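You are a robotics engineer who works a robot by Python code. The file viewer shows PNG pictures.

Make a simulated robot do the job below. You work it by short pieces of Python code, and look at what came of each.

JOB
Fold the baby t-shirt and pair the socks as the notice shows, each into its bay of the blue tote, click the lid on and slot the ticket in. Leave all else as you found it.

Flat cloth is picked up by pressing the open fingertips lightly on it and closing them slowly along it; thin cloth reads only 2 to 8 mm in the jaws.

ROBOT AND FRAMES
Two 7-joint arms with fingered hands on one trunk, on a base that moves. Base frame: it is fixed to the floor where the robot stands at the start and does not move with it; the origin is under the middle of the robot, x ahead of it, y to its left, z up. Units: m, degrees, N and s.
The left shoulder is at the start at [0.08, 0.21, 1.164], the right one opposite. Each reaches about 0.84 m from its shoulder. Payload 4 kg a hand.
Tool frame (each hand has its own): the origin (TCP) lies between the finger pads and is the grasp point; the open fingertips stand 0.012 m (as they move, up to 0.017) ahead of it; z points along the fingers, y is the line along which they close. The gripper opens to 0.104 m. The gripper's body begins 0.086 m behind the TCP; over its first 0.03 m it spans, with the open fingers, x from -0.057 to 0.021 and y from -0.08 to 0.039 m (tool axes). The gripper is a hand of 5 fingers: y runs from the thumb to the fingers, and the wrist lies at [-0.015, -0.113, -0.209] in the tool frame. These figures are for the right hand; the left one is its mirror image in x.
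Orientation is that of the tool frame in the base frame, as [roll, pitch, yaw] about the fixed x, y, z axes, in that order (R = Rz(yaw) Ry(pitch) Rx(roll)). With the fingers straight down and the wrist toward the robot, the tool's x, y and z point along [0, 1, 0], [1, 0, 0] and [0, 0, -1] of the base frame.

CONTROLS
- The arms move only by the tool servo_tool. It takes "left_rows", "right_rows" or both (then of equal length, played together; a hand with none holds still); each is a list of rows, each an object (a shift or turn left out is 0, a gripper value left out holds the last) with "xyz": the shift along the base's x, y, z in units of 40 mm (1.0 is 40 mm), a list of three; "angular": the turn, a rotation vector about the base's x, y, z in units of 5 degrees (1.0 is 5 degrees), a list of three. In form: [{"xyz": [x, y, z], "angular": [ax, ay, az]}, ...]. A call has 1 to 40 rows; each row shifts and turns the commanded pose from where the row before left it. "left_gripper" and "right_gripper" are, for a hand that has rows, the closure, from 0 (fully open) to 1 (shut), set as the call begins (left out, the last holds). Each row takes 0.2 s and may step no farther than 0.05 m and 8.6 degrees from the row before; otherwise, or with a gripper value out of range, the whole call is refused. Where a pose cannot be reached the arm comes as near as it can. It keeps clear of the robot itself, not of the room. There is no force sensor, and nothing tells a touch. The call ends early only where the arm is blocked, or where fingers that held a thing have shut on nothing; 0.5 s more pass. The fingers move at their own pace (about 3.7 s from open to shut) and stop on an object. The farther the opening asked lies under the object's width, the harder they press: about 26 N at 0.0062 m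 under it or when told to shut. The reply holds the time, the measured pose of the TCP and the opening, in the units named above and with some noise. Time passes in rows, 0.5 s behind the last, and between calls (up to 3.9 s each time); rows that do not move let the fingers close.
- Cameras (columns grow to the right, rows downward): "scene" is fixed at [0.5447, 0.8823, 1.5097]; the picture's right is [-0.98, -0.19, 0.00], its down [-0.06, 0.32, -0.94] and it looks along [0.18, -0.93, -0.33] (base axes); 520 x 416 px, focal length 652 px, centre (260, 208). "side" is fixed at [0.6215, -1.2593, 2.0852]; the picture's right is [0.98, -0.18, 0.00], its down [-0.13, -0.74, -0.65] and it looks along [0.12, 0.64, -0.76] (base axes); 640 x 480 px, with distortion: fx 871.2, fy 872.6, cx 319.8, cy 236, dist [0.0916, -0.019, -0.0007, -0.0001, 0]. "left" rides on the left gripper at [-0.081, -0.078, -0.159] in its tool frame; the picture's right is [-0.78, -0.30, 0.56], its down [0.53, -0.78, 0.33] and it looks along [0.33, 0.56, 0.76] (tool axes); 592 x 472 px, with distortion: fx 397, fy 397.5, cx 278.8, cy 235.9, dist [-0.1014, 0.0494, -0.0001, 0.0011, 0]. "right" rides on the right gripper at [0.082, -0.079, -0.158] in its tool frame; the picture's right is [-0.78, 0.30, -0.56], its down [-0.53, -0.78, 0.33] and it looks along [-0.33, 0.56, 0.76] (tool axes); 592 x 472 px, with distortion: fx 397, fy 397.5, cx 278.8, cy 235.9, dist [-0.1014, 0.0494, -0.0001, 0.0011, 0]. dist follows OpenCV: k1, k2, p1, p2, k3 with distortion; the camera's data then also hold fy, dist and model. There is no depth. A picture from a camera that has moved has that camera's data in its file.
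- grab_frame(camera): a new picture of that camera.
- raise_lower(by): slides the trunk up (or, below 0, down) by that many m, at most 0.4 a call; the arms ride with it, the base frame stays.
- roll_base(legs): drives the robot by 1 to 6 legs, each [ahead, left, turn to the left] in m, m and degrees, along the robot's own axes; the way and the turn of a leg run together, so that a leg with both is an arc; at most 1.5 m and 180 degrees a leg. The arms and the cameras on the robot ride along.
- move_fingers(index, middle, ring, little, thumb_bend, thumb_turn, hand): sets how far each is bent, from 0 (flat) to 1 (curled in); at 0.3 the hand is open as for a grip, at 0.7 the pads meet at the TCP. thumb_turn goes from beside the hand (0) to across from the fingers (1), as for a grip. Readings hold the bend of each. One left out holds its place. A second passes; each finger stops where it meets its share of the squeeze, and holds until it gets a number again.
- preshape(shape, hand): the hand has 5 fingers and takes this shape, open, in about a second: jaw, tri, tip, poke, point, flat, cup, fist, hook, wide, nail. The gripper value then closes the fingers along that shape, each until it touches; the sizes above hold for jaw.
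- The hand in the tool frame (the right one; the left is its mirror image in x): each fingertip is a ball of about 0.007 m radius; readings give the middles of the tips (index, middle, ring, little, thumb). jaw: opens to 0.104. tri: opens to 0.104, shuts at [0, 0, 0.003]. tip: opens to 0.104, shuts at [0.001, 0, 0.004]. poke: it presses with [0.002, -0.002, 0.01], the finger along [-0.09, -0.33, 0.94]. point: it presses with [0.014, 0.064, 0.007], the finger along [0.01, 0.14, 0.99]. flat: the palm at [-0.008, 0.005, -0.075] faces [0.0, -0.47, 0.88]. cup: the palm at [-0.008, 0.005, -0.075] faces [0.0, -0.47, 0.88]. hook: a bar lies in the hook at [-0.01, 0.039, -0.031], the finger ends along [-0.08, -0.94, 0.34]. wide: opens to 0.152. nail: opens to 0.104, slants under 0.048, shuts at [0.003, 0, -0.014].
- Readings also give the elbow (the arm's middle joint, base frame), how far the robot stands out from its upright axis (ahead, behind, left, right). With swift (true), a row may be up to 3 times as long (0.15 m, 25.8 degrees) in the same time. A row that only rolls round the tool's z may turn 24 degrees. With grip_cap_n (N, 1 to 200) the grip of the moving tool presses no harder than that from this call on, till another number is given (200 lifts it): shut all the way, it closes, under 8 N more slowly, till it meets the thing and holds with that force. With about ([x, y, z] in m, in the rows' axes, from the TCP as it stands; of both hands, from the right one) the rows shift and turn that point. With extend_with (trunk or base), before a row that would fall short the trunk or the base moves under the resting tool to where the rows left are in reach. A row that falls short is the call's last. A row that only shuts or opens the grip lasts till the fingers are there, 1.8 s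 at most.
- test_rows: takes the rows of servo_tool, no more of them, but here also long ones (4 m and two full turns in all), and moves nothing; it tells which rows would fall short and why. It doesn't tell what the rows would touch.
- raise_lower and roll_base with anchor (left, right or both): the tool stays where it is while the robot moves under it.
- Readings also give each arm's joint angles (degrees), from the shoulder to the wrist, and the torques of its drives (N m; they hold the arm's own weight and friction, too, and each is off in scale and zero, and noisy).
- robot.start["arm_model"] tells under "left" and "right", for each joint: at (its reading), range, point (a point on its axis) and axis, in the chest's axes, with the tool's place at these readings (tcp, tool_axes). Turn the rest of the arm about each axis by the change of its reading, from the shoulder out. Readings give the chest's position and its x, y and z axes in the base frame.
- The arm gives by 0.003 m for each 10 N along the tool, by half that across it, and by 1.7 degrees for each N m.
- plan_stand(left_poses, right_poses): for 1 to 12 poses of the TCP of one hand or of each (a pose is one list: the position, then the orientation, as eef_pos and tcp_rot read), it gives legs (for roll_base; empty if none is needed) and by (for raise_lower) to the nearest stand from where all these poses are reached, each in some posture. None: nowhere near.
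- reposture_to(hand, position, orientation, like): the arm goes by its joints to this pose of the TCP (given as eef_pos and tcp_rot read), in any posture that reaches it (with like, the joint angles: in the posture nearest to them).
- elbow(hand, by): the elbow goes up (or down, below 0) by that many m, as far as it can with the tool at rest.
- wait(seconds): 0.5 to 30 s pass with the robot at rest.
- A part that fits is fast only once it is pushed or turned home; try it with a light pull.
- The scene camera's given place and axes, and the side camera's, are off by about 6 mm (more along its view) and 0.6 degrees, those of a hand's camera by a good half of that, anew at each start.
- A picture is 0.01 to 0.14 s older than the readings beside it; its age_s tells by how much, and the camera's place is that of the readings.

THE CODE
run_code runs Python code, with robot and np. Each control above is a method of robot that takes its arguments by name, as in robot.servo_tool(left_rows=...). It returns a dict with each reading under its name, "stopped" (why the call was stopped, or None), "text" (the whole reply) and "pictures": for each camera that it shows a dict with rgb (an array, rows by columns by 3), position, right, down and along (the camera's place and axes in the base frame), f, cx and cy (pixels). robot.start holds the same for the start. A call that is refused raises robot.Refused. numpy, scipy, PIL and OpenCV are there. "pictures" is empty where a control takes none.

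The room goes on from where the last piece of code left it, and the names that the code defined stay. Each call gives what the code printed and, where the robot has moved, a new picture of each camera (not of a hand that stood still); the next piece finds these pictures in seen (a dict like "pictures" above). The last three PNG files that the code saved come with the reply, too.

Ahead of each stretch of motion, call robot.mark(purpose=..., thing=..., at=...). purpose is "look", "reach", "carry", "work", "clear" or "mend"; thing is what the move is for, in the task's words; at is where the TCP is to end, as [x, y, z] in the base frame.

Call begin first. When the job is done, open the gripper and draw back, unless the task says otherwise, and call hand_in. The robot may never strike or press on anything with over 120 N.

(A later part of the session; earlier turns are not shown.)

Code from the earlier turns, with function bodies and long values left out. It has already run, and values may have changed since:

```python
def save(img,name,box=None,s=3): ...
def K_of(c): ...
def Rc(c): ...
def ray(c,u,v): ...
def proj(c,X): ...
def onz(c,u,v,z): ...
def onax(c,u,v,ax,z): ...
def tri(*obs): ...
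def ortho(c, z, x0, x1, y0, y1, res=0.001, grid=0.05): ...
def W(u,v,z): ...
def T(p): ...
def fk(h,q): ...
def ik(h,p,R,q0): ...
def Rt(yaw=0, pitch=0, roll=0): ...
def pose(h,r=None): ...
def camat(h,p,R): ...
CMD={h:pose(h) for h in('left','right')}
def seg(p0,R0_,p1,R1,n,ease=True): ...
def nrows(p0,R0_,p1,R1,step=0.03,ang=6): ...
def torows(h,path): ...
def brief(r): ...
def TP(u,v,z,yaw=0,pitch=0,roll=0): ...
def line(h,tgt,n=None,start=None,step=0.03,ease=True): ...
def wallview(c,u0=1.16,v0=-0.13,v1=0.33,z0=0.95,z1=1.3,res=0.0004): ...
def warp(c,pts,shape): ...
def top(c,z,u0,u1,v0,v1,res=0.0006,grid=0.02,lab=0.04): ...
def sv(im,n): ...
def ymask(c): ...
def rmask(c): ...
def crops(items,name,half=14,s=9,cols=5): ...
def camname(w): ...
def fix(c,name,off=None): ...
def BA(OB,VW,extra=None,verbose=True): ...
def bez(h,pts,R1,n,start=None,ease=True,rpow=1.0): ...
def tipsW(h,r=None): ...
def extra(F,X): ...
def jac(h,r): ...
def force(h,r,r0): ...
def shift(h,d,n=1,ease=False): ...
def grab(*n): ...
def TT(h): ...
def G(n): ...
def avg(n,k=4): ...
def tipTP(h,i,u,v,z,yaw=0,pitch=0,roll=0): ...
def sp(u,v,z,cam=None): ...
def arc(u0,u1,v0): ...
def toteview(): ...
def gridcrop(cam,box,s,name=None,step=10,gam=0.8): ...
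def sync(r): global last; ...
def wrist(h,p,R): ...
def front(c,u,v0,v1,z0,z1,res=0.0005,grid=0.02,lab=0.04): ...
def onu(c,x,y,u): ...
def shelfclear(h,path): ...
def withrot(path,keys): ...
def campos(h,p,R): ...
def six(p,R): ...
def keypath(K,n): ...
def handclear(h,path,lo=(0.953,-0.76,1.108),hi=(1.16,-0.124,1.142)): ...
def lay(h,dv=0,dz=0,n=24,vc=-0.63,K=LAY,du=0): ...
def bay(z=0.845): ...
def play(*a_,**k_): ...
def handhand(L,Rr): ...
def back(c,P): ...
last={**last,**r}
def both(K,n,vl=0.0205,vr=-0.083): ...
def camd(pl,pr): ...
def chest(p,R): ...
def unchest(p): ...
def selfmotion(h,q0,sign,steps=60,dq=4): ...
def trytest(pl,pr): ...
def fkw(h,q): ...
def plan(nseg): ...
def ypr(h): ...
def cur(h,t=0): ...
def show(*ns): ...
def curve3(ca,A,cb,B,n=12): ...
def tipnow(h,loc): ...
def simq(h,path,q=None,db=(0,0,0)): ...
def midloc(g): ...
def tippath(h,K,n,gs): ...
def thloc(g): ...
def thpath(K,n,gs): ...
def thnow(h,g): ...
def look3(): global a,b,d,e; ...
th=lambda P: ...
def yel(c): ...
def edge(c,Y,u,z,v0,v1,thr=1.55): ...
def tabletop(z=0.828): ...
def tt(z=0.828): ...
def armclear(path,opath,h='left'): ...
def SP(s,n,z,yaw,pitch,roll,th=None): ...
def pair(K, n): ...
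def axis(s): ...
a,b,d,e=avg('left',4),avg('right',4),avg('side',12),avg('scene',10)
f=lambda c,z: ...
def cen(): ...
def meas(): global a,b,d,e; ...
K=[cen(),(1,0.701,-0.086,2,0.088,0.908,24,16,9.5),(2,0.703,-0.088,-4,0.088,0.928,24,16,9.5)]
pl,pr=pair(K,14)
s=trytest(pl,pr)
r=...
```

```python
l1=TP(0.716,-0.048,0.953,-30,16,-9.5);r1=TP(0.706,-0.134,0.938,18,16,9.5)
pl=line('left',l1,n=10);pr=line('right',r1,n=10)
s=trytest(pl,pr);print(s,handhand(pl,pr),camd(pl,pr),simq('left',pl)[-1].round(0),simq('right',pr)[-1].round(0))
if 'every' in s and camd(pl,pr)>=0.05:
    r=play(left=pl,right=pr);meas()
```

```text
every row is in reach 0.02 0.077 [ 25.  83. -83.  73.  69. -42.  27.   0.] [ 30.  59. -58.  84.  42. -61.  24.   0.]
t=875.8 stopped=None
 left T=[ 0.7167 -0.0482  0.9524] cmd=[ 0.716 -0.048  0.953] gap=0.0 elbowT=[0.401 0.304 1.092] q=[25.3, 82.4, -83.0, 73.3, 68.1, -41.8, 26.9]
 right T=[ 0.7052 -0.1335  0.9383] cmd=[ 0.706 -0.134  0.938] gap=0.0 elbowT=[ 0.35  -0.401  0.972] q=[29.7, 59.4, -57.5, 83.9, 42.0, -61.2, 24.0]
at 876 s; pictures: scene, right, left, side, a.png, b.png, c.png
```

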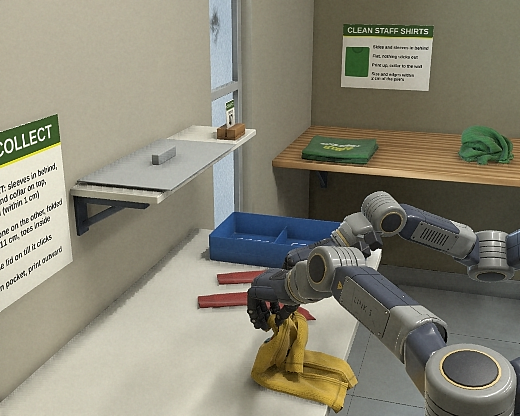

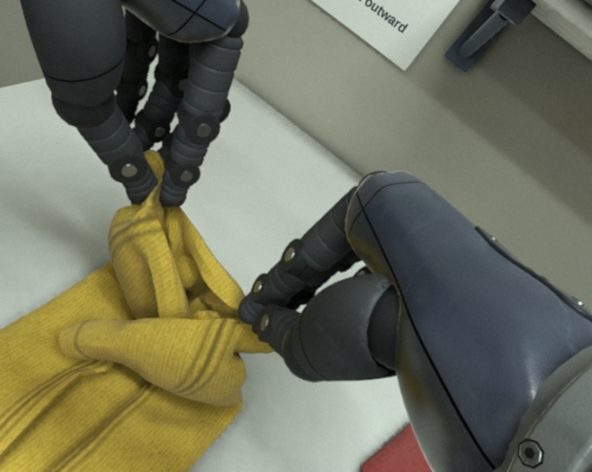

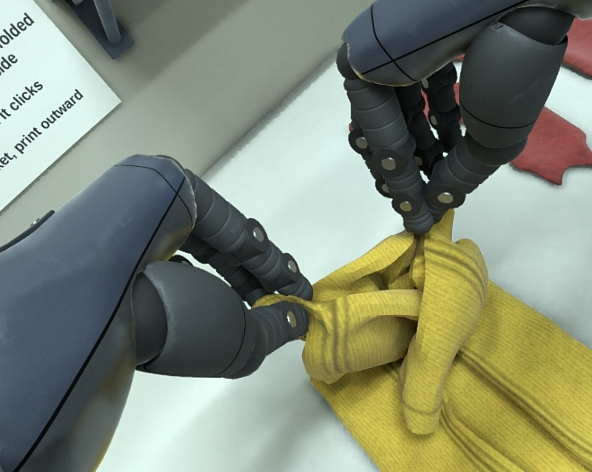

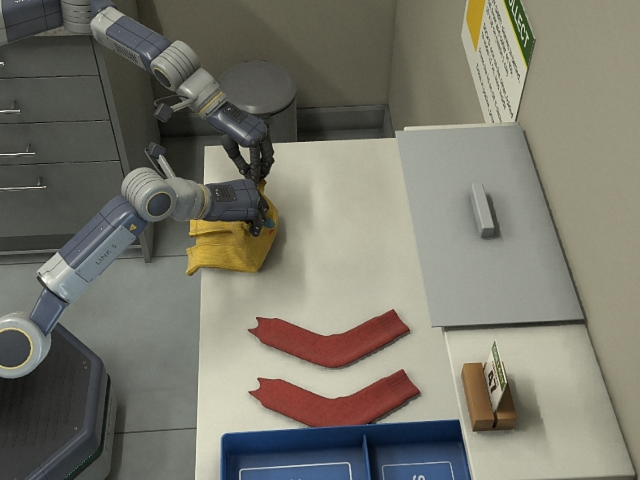

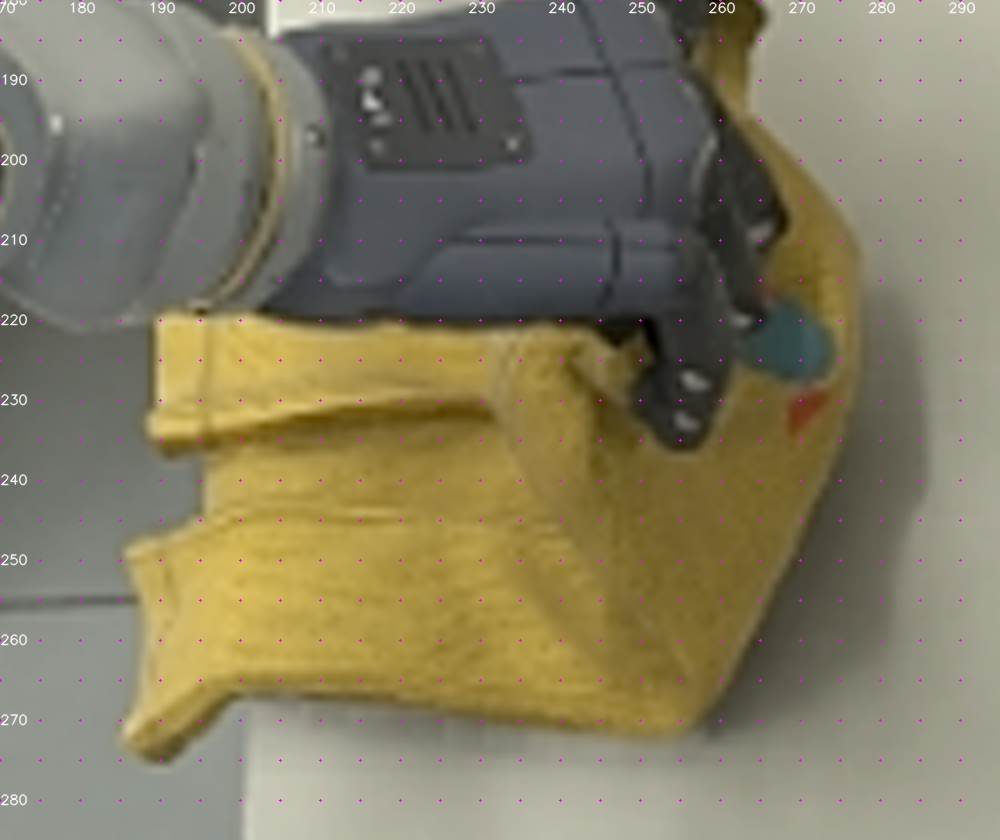

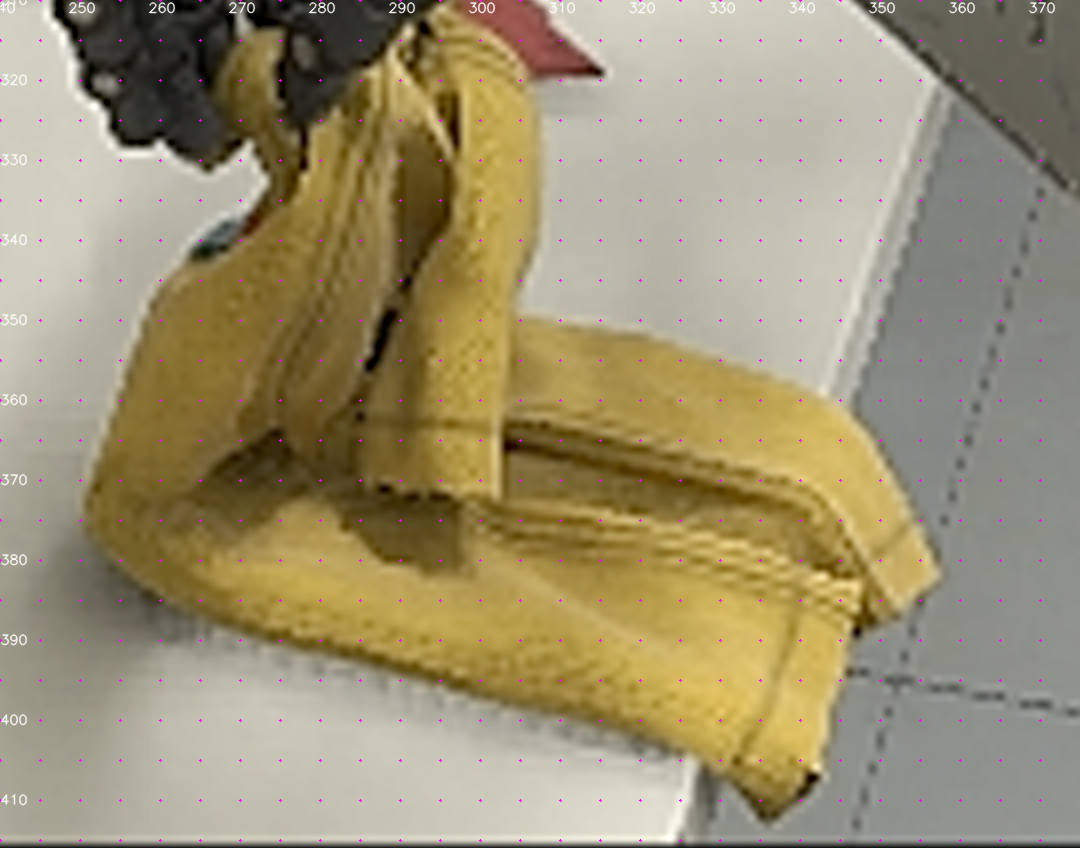

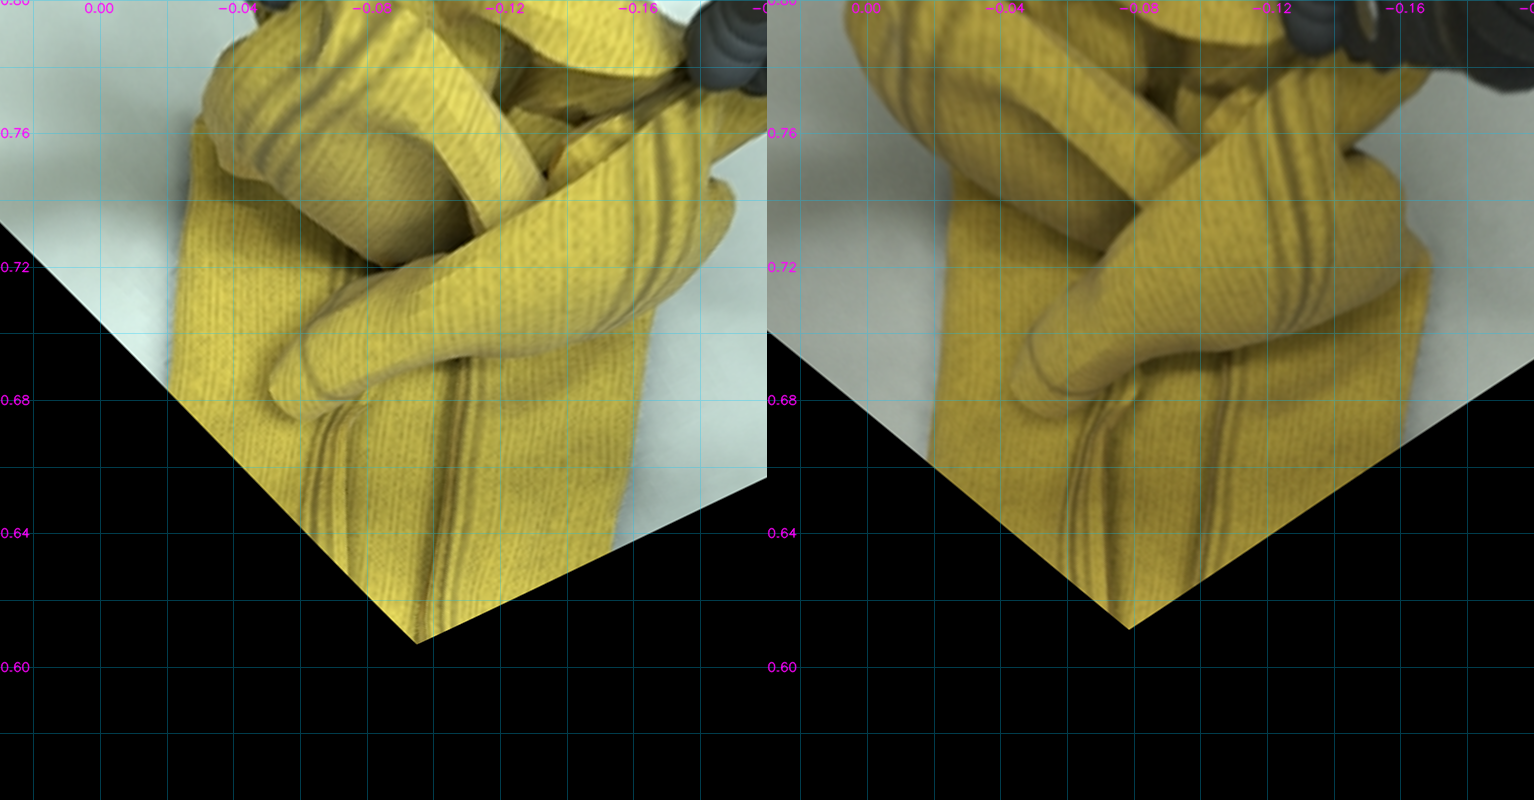

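```python
l1=TP(0.802,-0.046,0.947,-23,22,-9.5);r1=TP(0.812,-0.134,0.928,26,22,9.5)
pl=line('left',l1,n=14);pr=line('right',r1,n=14)
s=trytest(pl,pr);print(s,handhand(pl,pr),camd(pl,pr),simq('left',pl)[-1].round(0),simq('right',pr)[-1].round(0))
def meas():
    global a,b,d,e
    a,b,d,e=avg('left',3),avg('right',3),avg('side',10),avg('scene',8)
    gridcrop(d,(170,170,330,285),7,'a.png',step=5)
    gridcrop(e,(190,300,375,416),6,'b.png',step=10)
    f=lambda c,z:top(c,z,0.56,0.86,-0.20,0.03,res=0.00033)
    sv(np.hstack([f(a,0.827),f(b,0.827)]),'c.png')
if 'every' in s and camd(pl,pr)>=0.05:
    robot.mark(purpose="mend",thing="baby t-shirt",at=r1[0].tolist())
    r=play(left=pl,right=pr);meas()
```

```text
every row is in reach 0.021 0.078 [ 16.  81. -82.  54.  64. -33.  28.   0.] [ 19.  67. -51.  51.  63. -43.  -6.   0.]
t=879.3 stopped=None
 left T=[ 0.8026 -0.0458  0.9464] cmd=[ 0.802 -0.046  0.947] gap=0.0 elbowT=[0.42  0.261 1.088] q=[16.2, 81.3, -82.8, 54.5, 63.6, -32.2, 28.3]
 right T=[ 0.812  -0.134   0.9282] cmd=[ 0.812 -0.134  0.928] gap=0.0 elbowT=[ 0.391 -0.362  1.006] q=[18.7, 66.7, -51.6, 51.2, 62.2, -43.2, -5.9]
at 879 s; pictures: scene, right, left, side, a.png, b.png, c.png
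```

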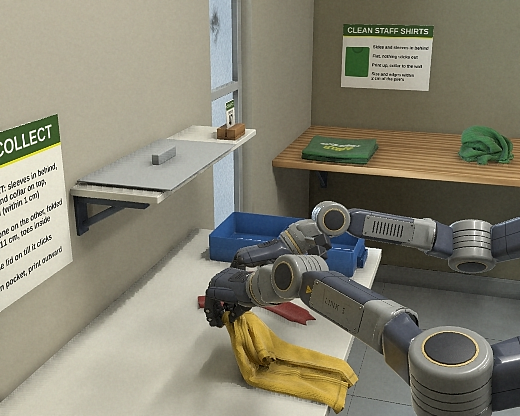

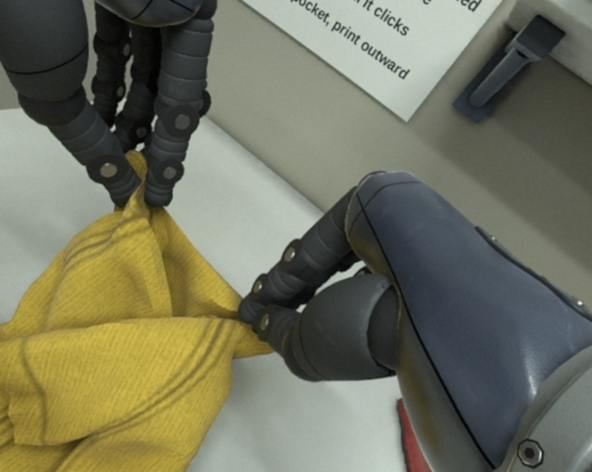

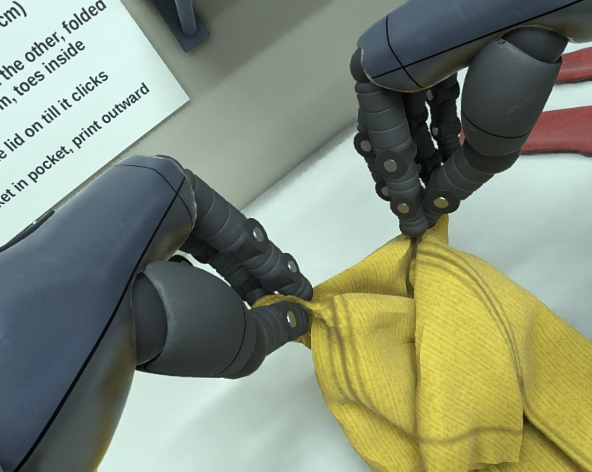

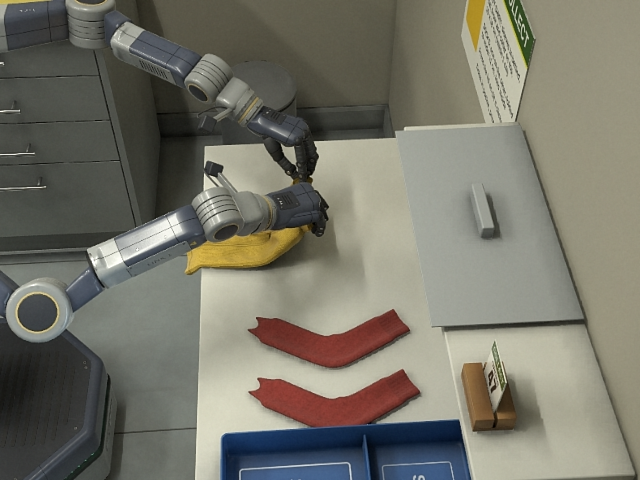

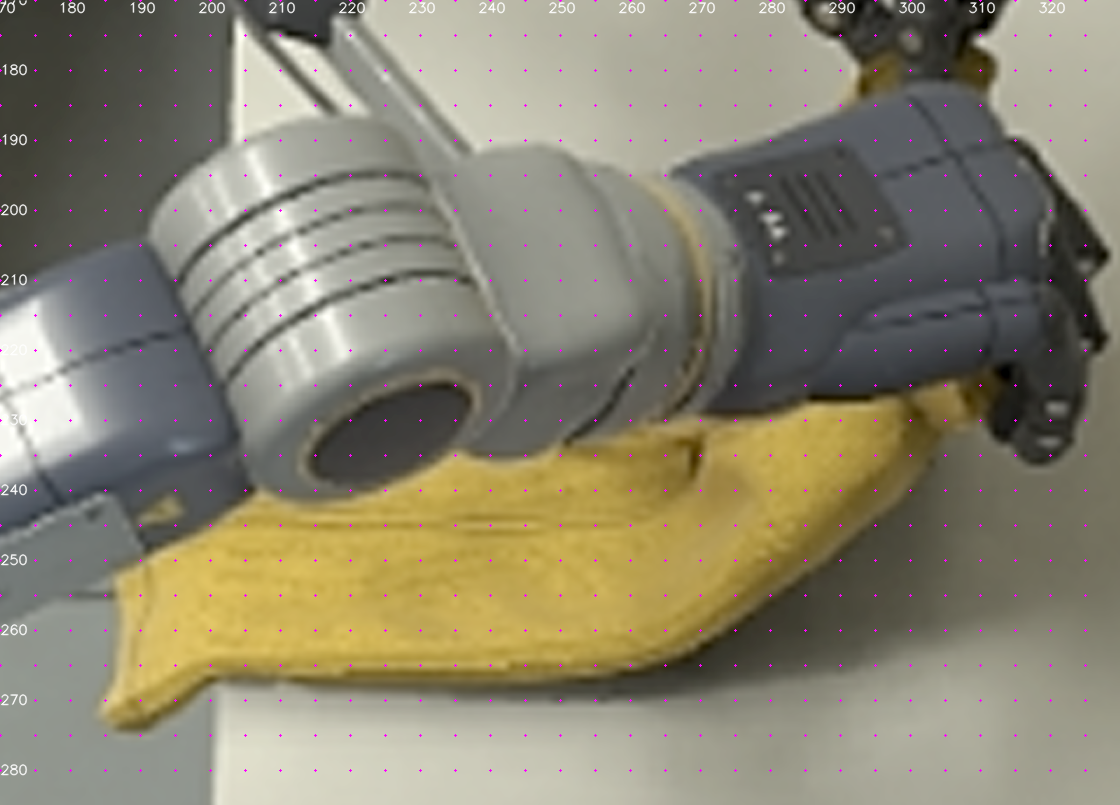

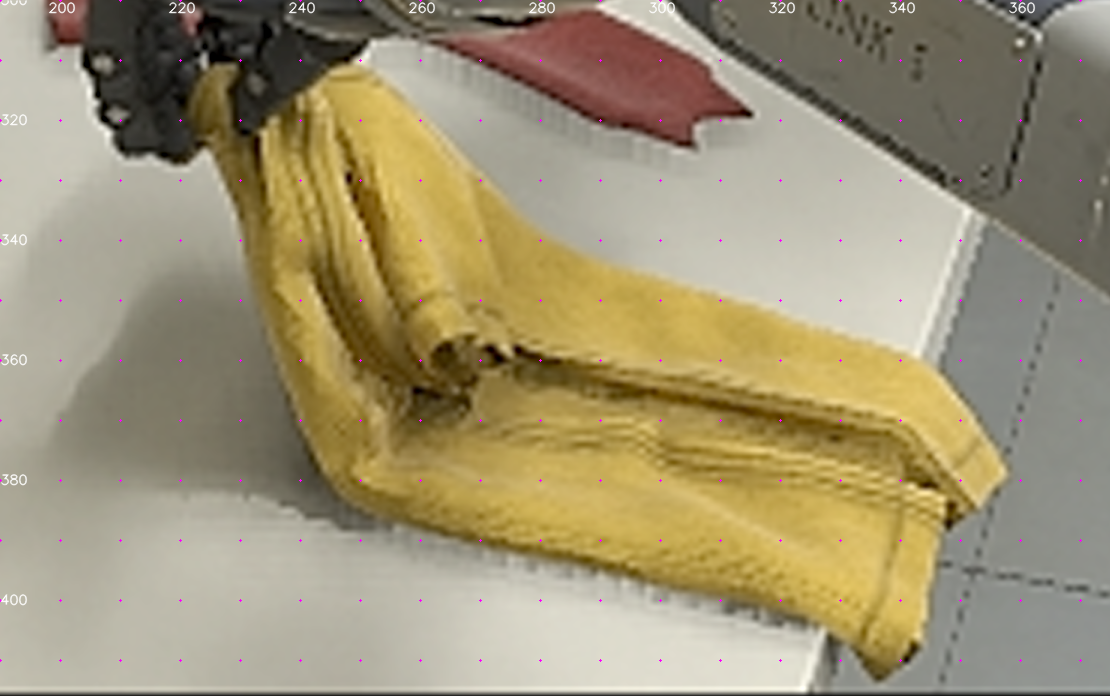

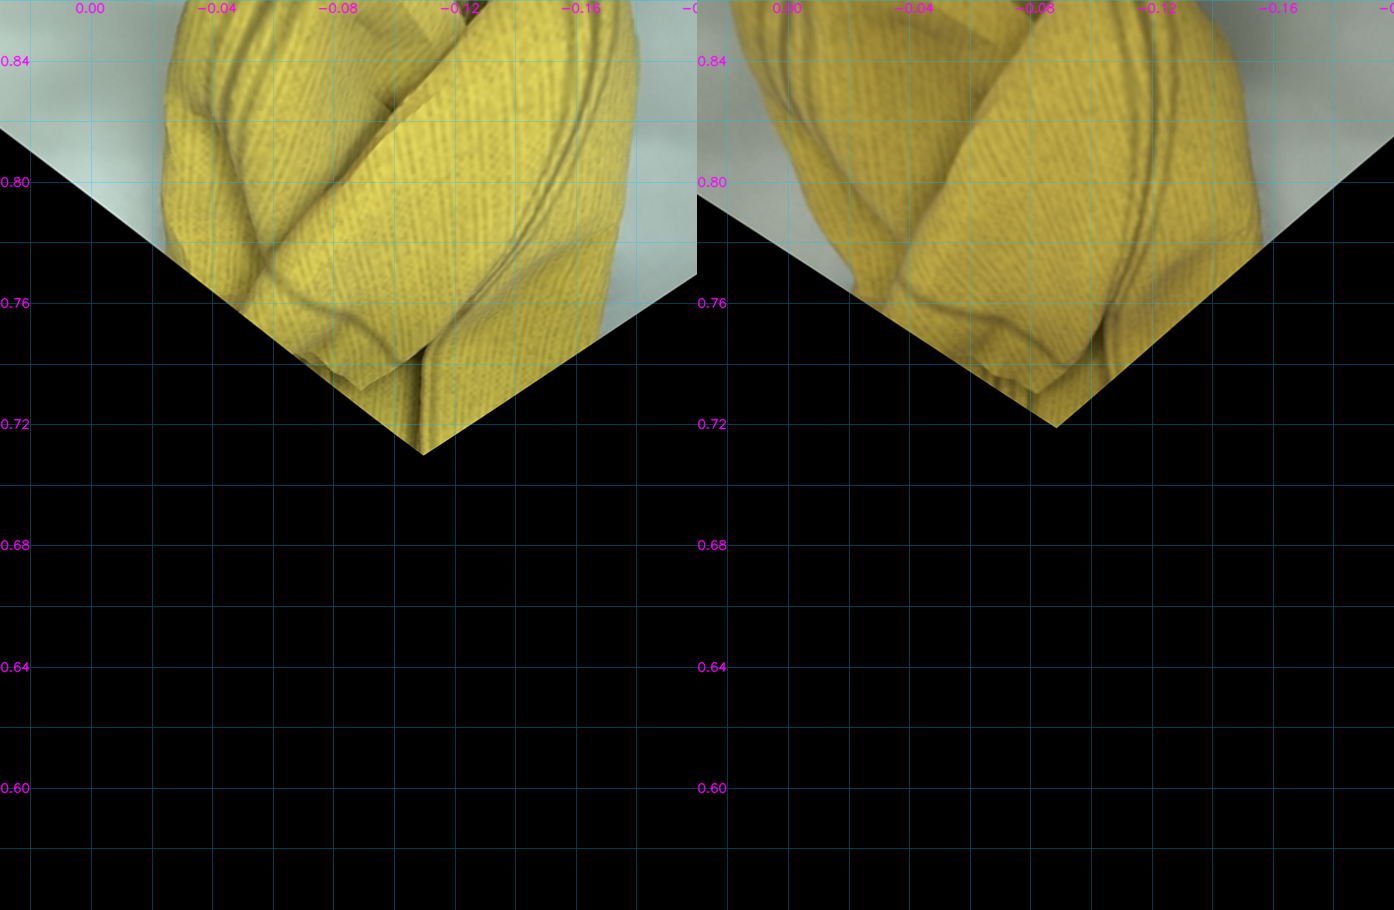

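```python
for du in (0.07,0.06,0.05):
    l1=TP(0.798+du,-0.044,0.935,-21,30,-9.5);r1=TP(0.812+du,-0.132,0.920,26,30,9.5)
    pl=line('left',l1,n=12);pr=line('right',r1,n=12)
    s=trytest(pl,pr);print(du,s,handhand(pl,pr),camd(pl,pr),simq('left',pl)[-1].round(0),simq('right',pr)[-1].round(0))
    if 'every' in s: break
if 'every' in s and camd(pl,pr)>=0.05:
    robot.mark(purpose="mend",thing="baby t-shirt",at=r1[0].tolist())
    r=play(left=pl,right=pr);meas()
```

```text
0.07 every row is in reach 0.033 0.089 [  7.  79. -80.  35.  69. -19.  17.   0.] [  7.  72. -40.  24.  80. -31. -36.   0.]
t=882.7 stopped=None
 left T=[ 0.869  -0.0444  0.9343] cmd=[ 0.868 -0.044  0.935] gap=0.0 elbowT=[0.429 0.214 1.071] q=[6.7, 78.2, -78.7, 34.1, 68.8, -19.2, 15.8]
 right T=[ 0.8819 -0.1319  0.9206] cmd=[ 0.882 -0.132  0.92 ] gap=0.0 elbowT=[ 0.415 -0.307  1.025] q=[7.0, 71.2, -40.1, 24.5, 78.5, -30.9, -35.0]
at 883 s; pictures: scene, right, left, side, a.png, b.png, c.png
```

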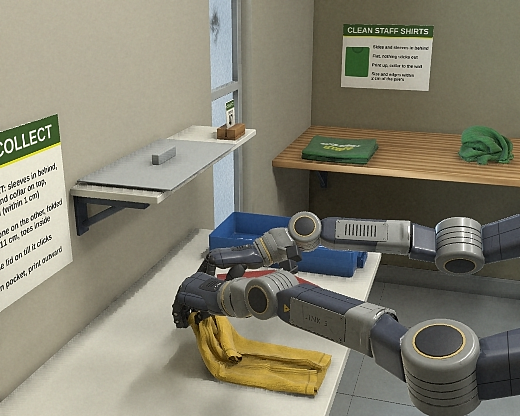

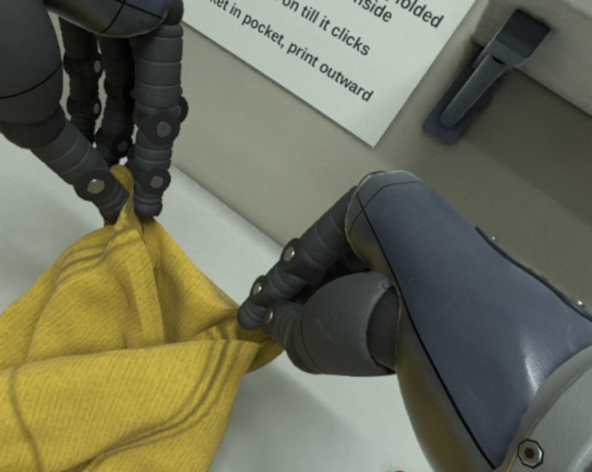

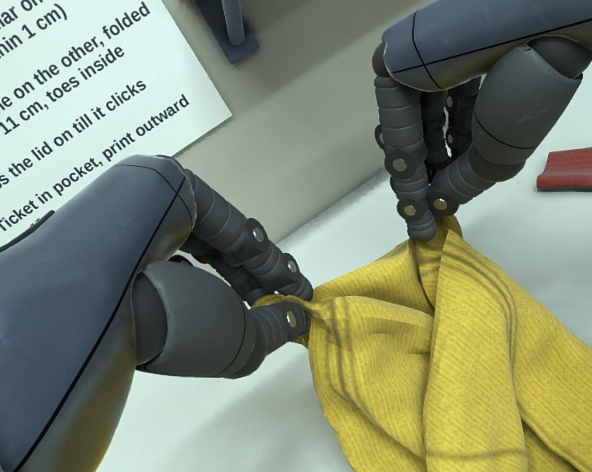

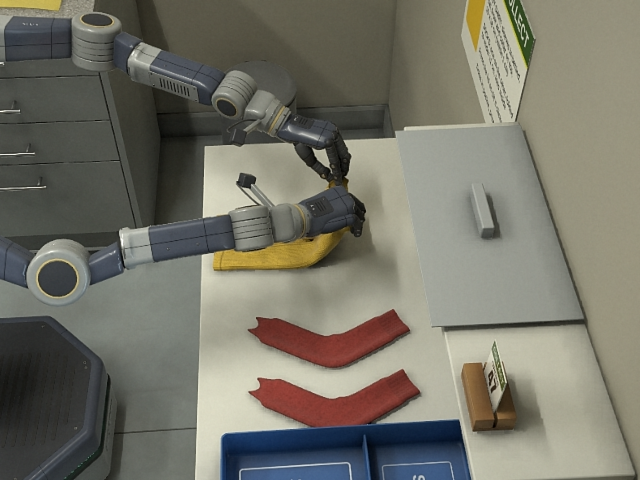

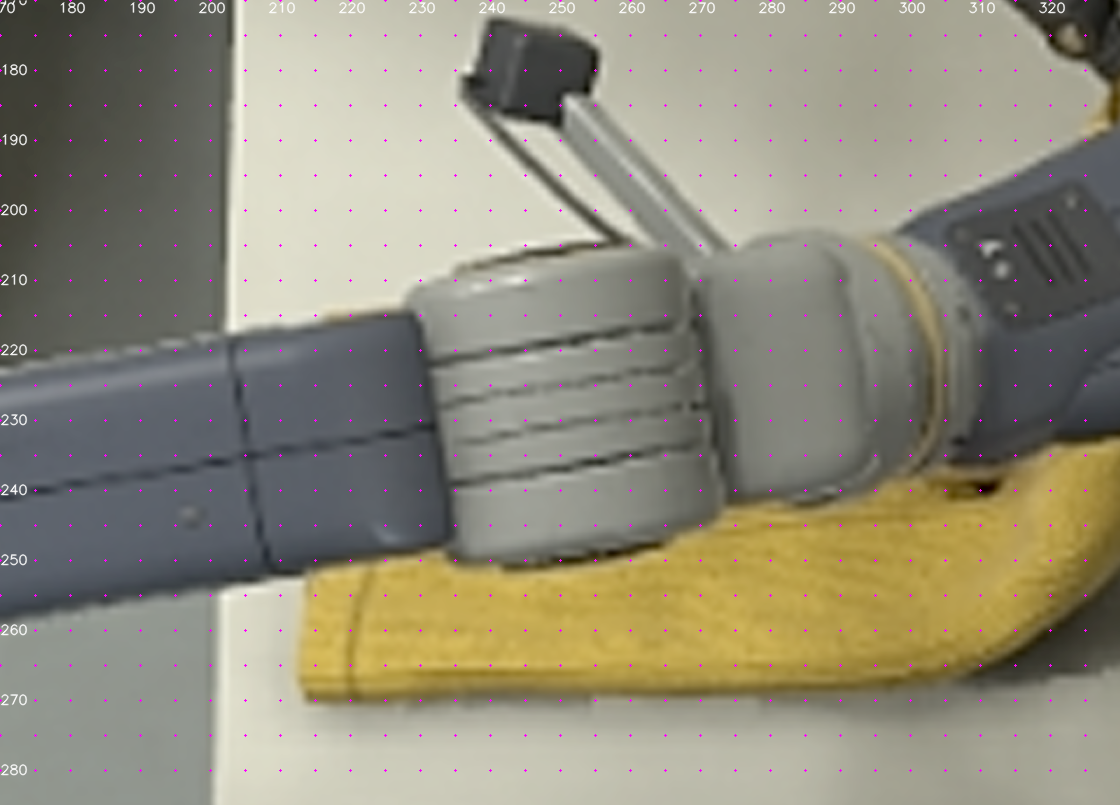

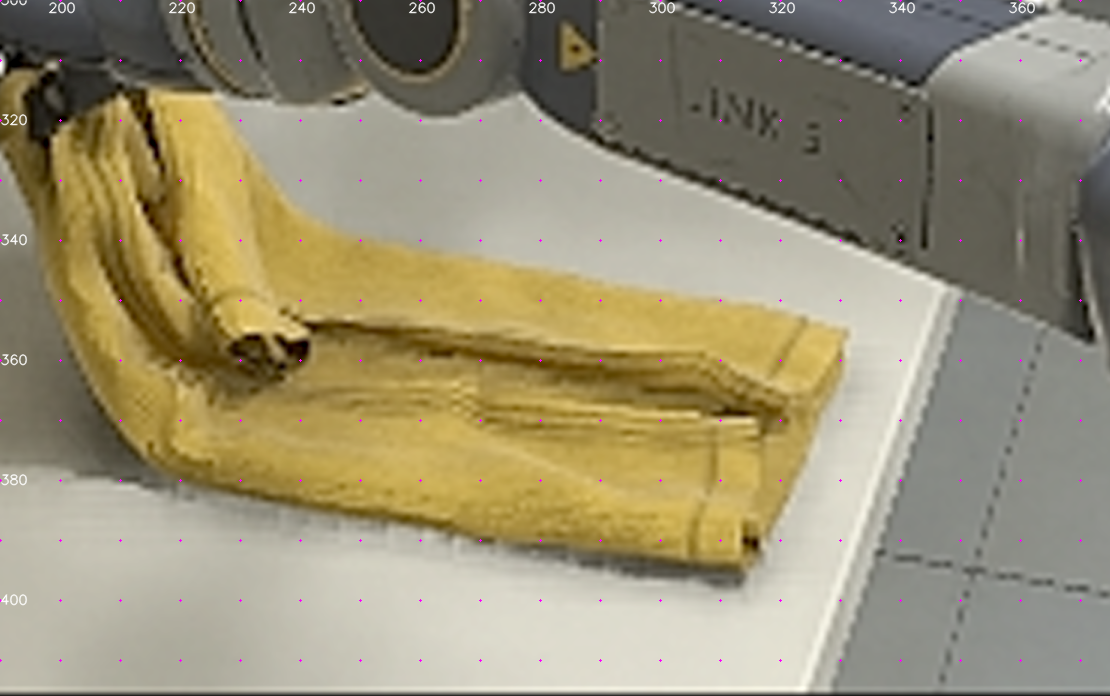

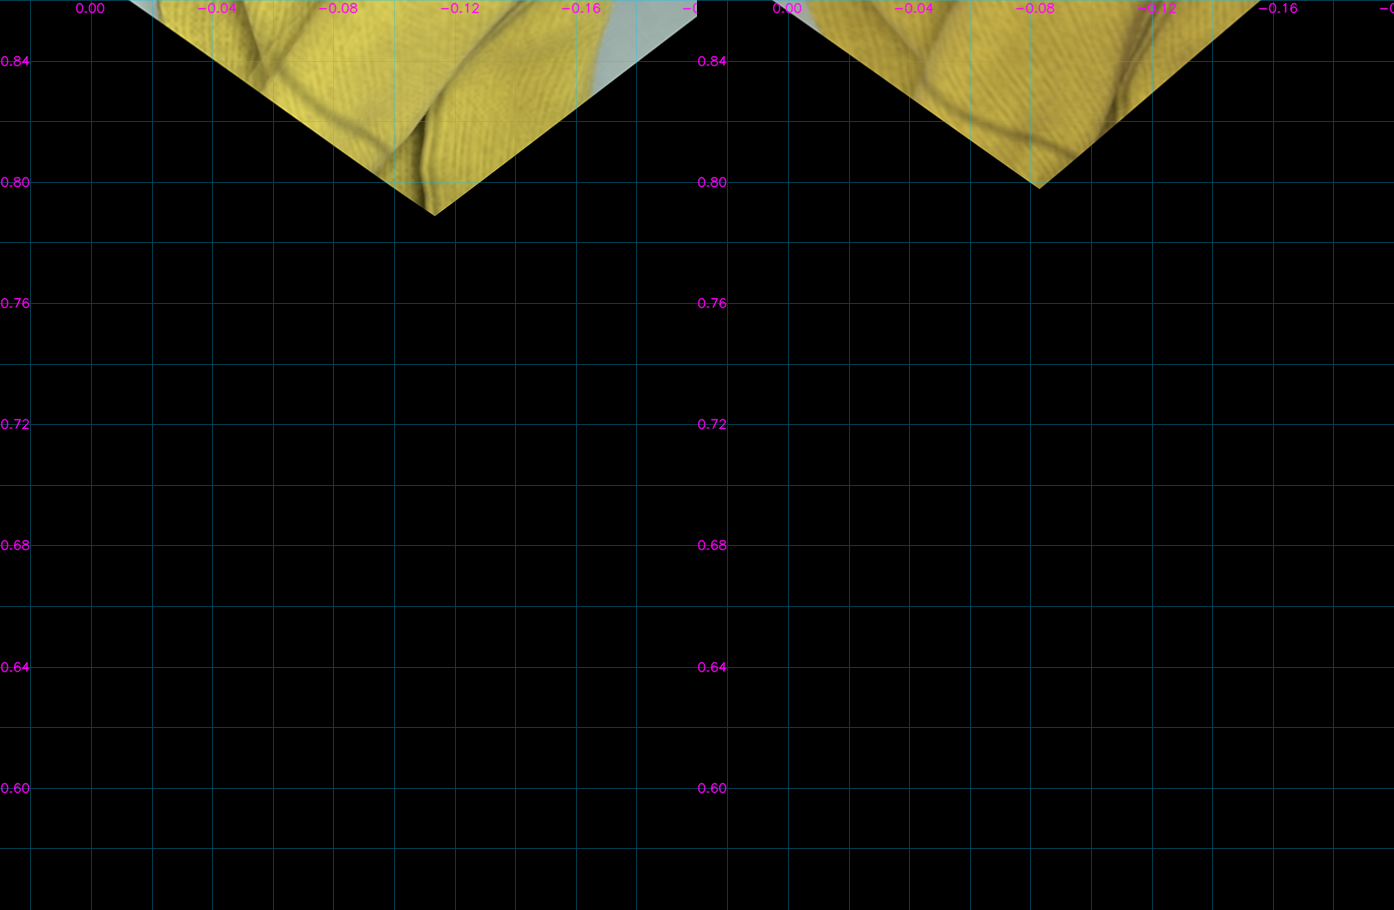

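```python
a,b,d=avg('left',8),avg('right',8),avg('side',10)
sv(np.hstack([gridcrop(a,(370,150,500,280),6,step=1000,gam=0.65),gridcrop(b,(180,270,310,400),6,step=1000,gam=0.6)]),'a.png')
gridcrop(d,(310,170,380,270),10,'b.png',step=1000,gam=0.6)
for h in('left','right'):print(h,last[h+'_fingertips'],last[h+'_bend'])
```

```text
left [[-0.0085, 0.0067, 0.0054], [0.0095, 0.0056, 0.0029], [0.0274, 0.0001, 0.0008], [0.0437, 0.0022, -0.0117], [-0.0004, -0.0049, 0.003]] [0.67, 0.71, 0.72, 0.72, 0.7, 1.0]
right [[0.0058, -0.0028, 0.0026], [-0.0151, 0.0073, 0.006], [-0.0273, -0.0015, 0.0008], [-0.0436, 0.0014, -0.0117], [-0.0039, 0.0036, -0.0006]] [0.72, 0.66, 0.72, 0.72, 0.7, 1.0]
at 883 s; pictures: a.png, b.png
```

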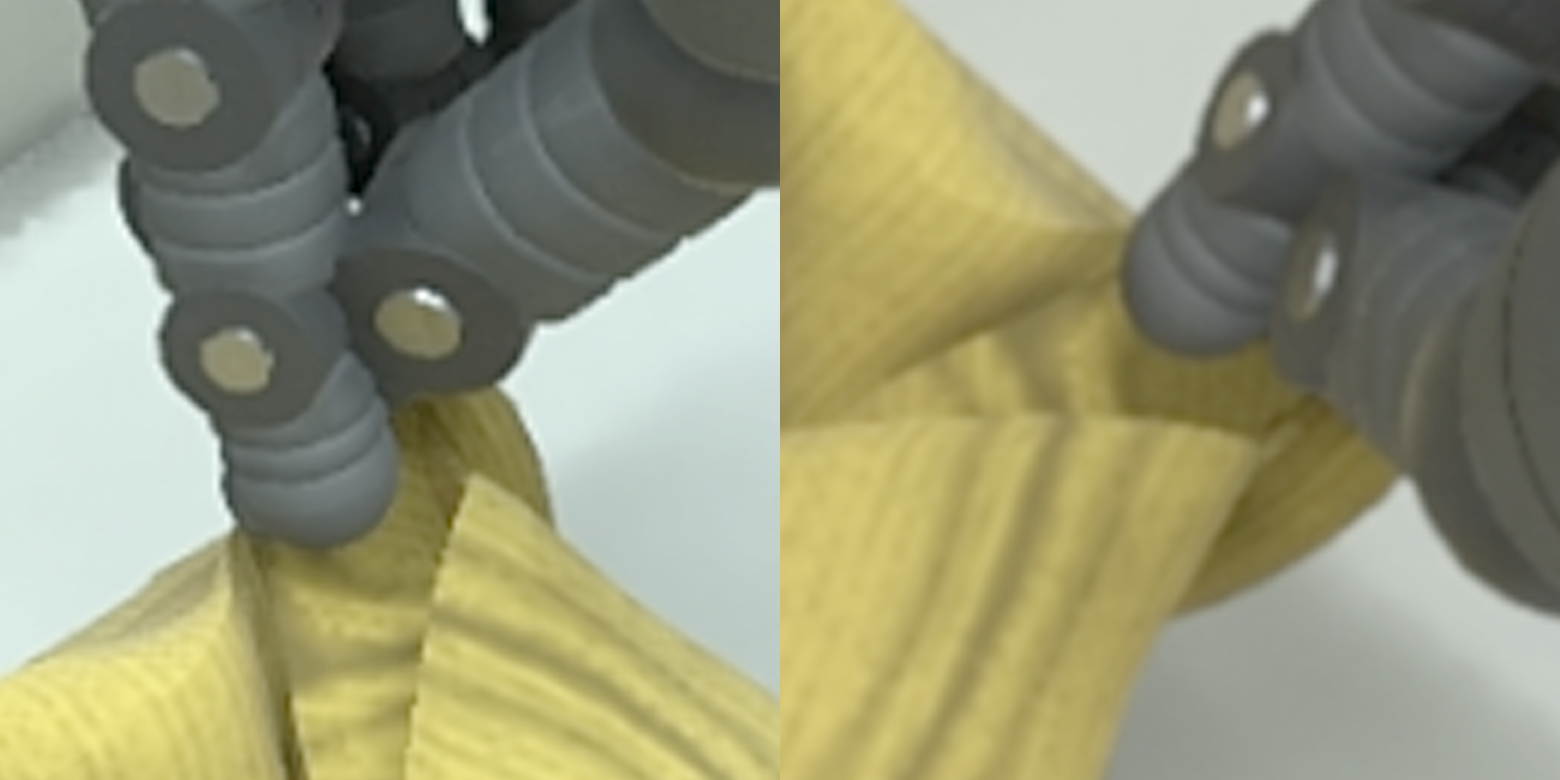

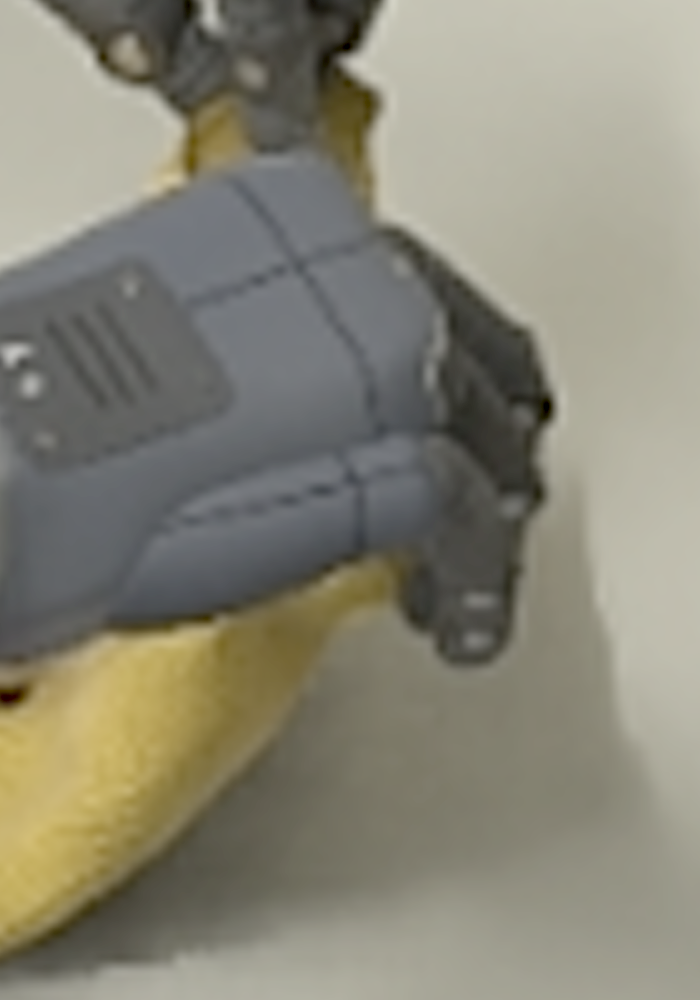

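```python
print([T(pose(h)[0]).round(3) for h in('left','right')])
l1=TP(0.768,-0.044,0.966,-24,22,-9.5);r1=TP(0.768,-0.132,0.952,24,22,9.5)
pl=bez('left',[W(0.82,-0.044,0.962),l1[0]],l1[1],14);pr=bez('right',[W(0.825,-0.132,0.947),r1[0]],r1[1],14)
s=trytest(pl,pr);print(s,handhand(pl,pr),camd(pl,pr),simq('left',pl)[-1].round(0),simq('right',pr)[-1].round(0))
def meas():
    global a,b,d,e
    a,b,d,e=avg('left',3),avg('right',3),avg('side',10),avg('scene',8)
    gridcrop(d,(180,170,330,285),7,'a.png',step=5)
    gridcrop(e,(190,295,365,416),6,'b.png',step=10)
    f=lambda c,z:top(c,z,0.58,0.86,-0.20,0.03,res=0.00033)
    sv(np.hstack([f(a,0.827),f(b,0.827)]),'c.png')
    print('right tips',last['right_fingertips'])
if 'every' in s and camd(pl,pr)>=0.05 and abs(T(pose('right')[0])[0]-0.882)<0.005:
    robot.mark(purpose="work",thing="baby t-shirt",at=r1[0].tolist())
    r=play(left=pl,right=pr);meas()
```

```text
[array([ 0.869, -0.044,  0.934]), array([ 0.882, -0.132,  0.921])]
every row is in reach 0.028 0.085 [ 22.  81. -81.  66.  59. -37.  34.   0.] [ 24.  62. -52.  68.  51. -50.   8.   0.]
t=887.1 stopped=None
 left T=[ 0.768  -0.0445  0.9655] cmd=[ 0.768 -0.044  0.966] gap=0.0 elbowT=[0.41  0.287 1.092] q=[21.6, 82.3, -82.6, 66.2, 58.6, -36.6, 35.5]
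 right T=[ 0.768  -0.1316  0.9531] cmd=[ 0.768 -0.132  0.952] gap=0.0 elbowT=[ 0.372 -0.39   0.995] q=[25.5, 64.5, -55.6, 68.4, 53.1, -48.6, 9.5]
right tips [[0.0062, -0.0008, 0.0027], [-0.0089, 0.0093, 0.0077], [-0.0273, -0.0015, 0.0008], [-0.0436, 0.0014, -0.0117], [-0.0008, 0.0047, -0.0011]]
at 887 s; pictures: scene, right, left, side, a.png, b.png, c.png
```

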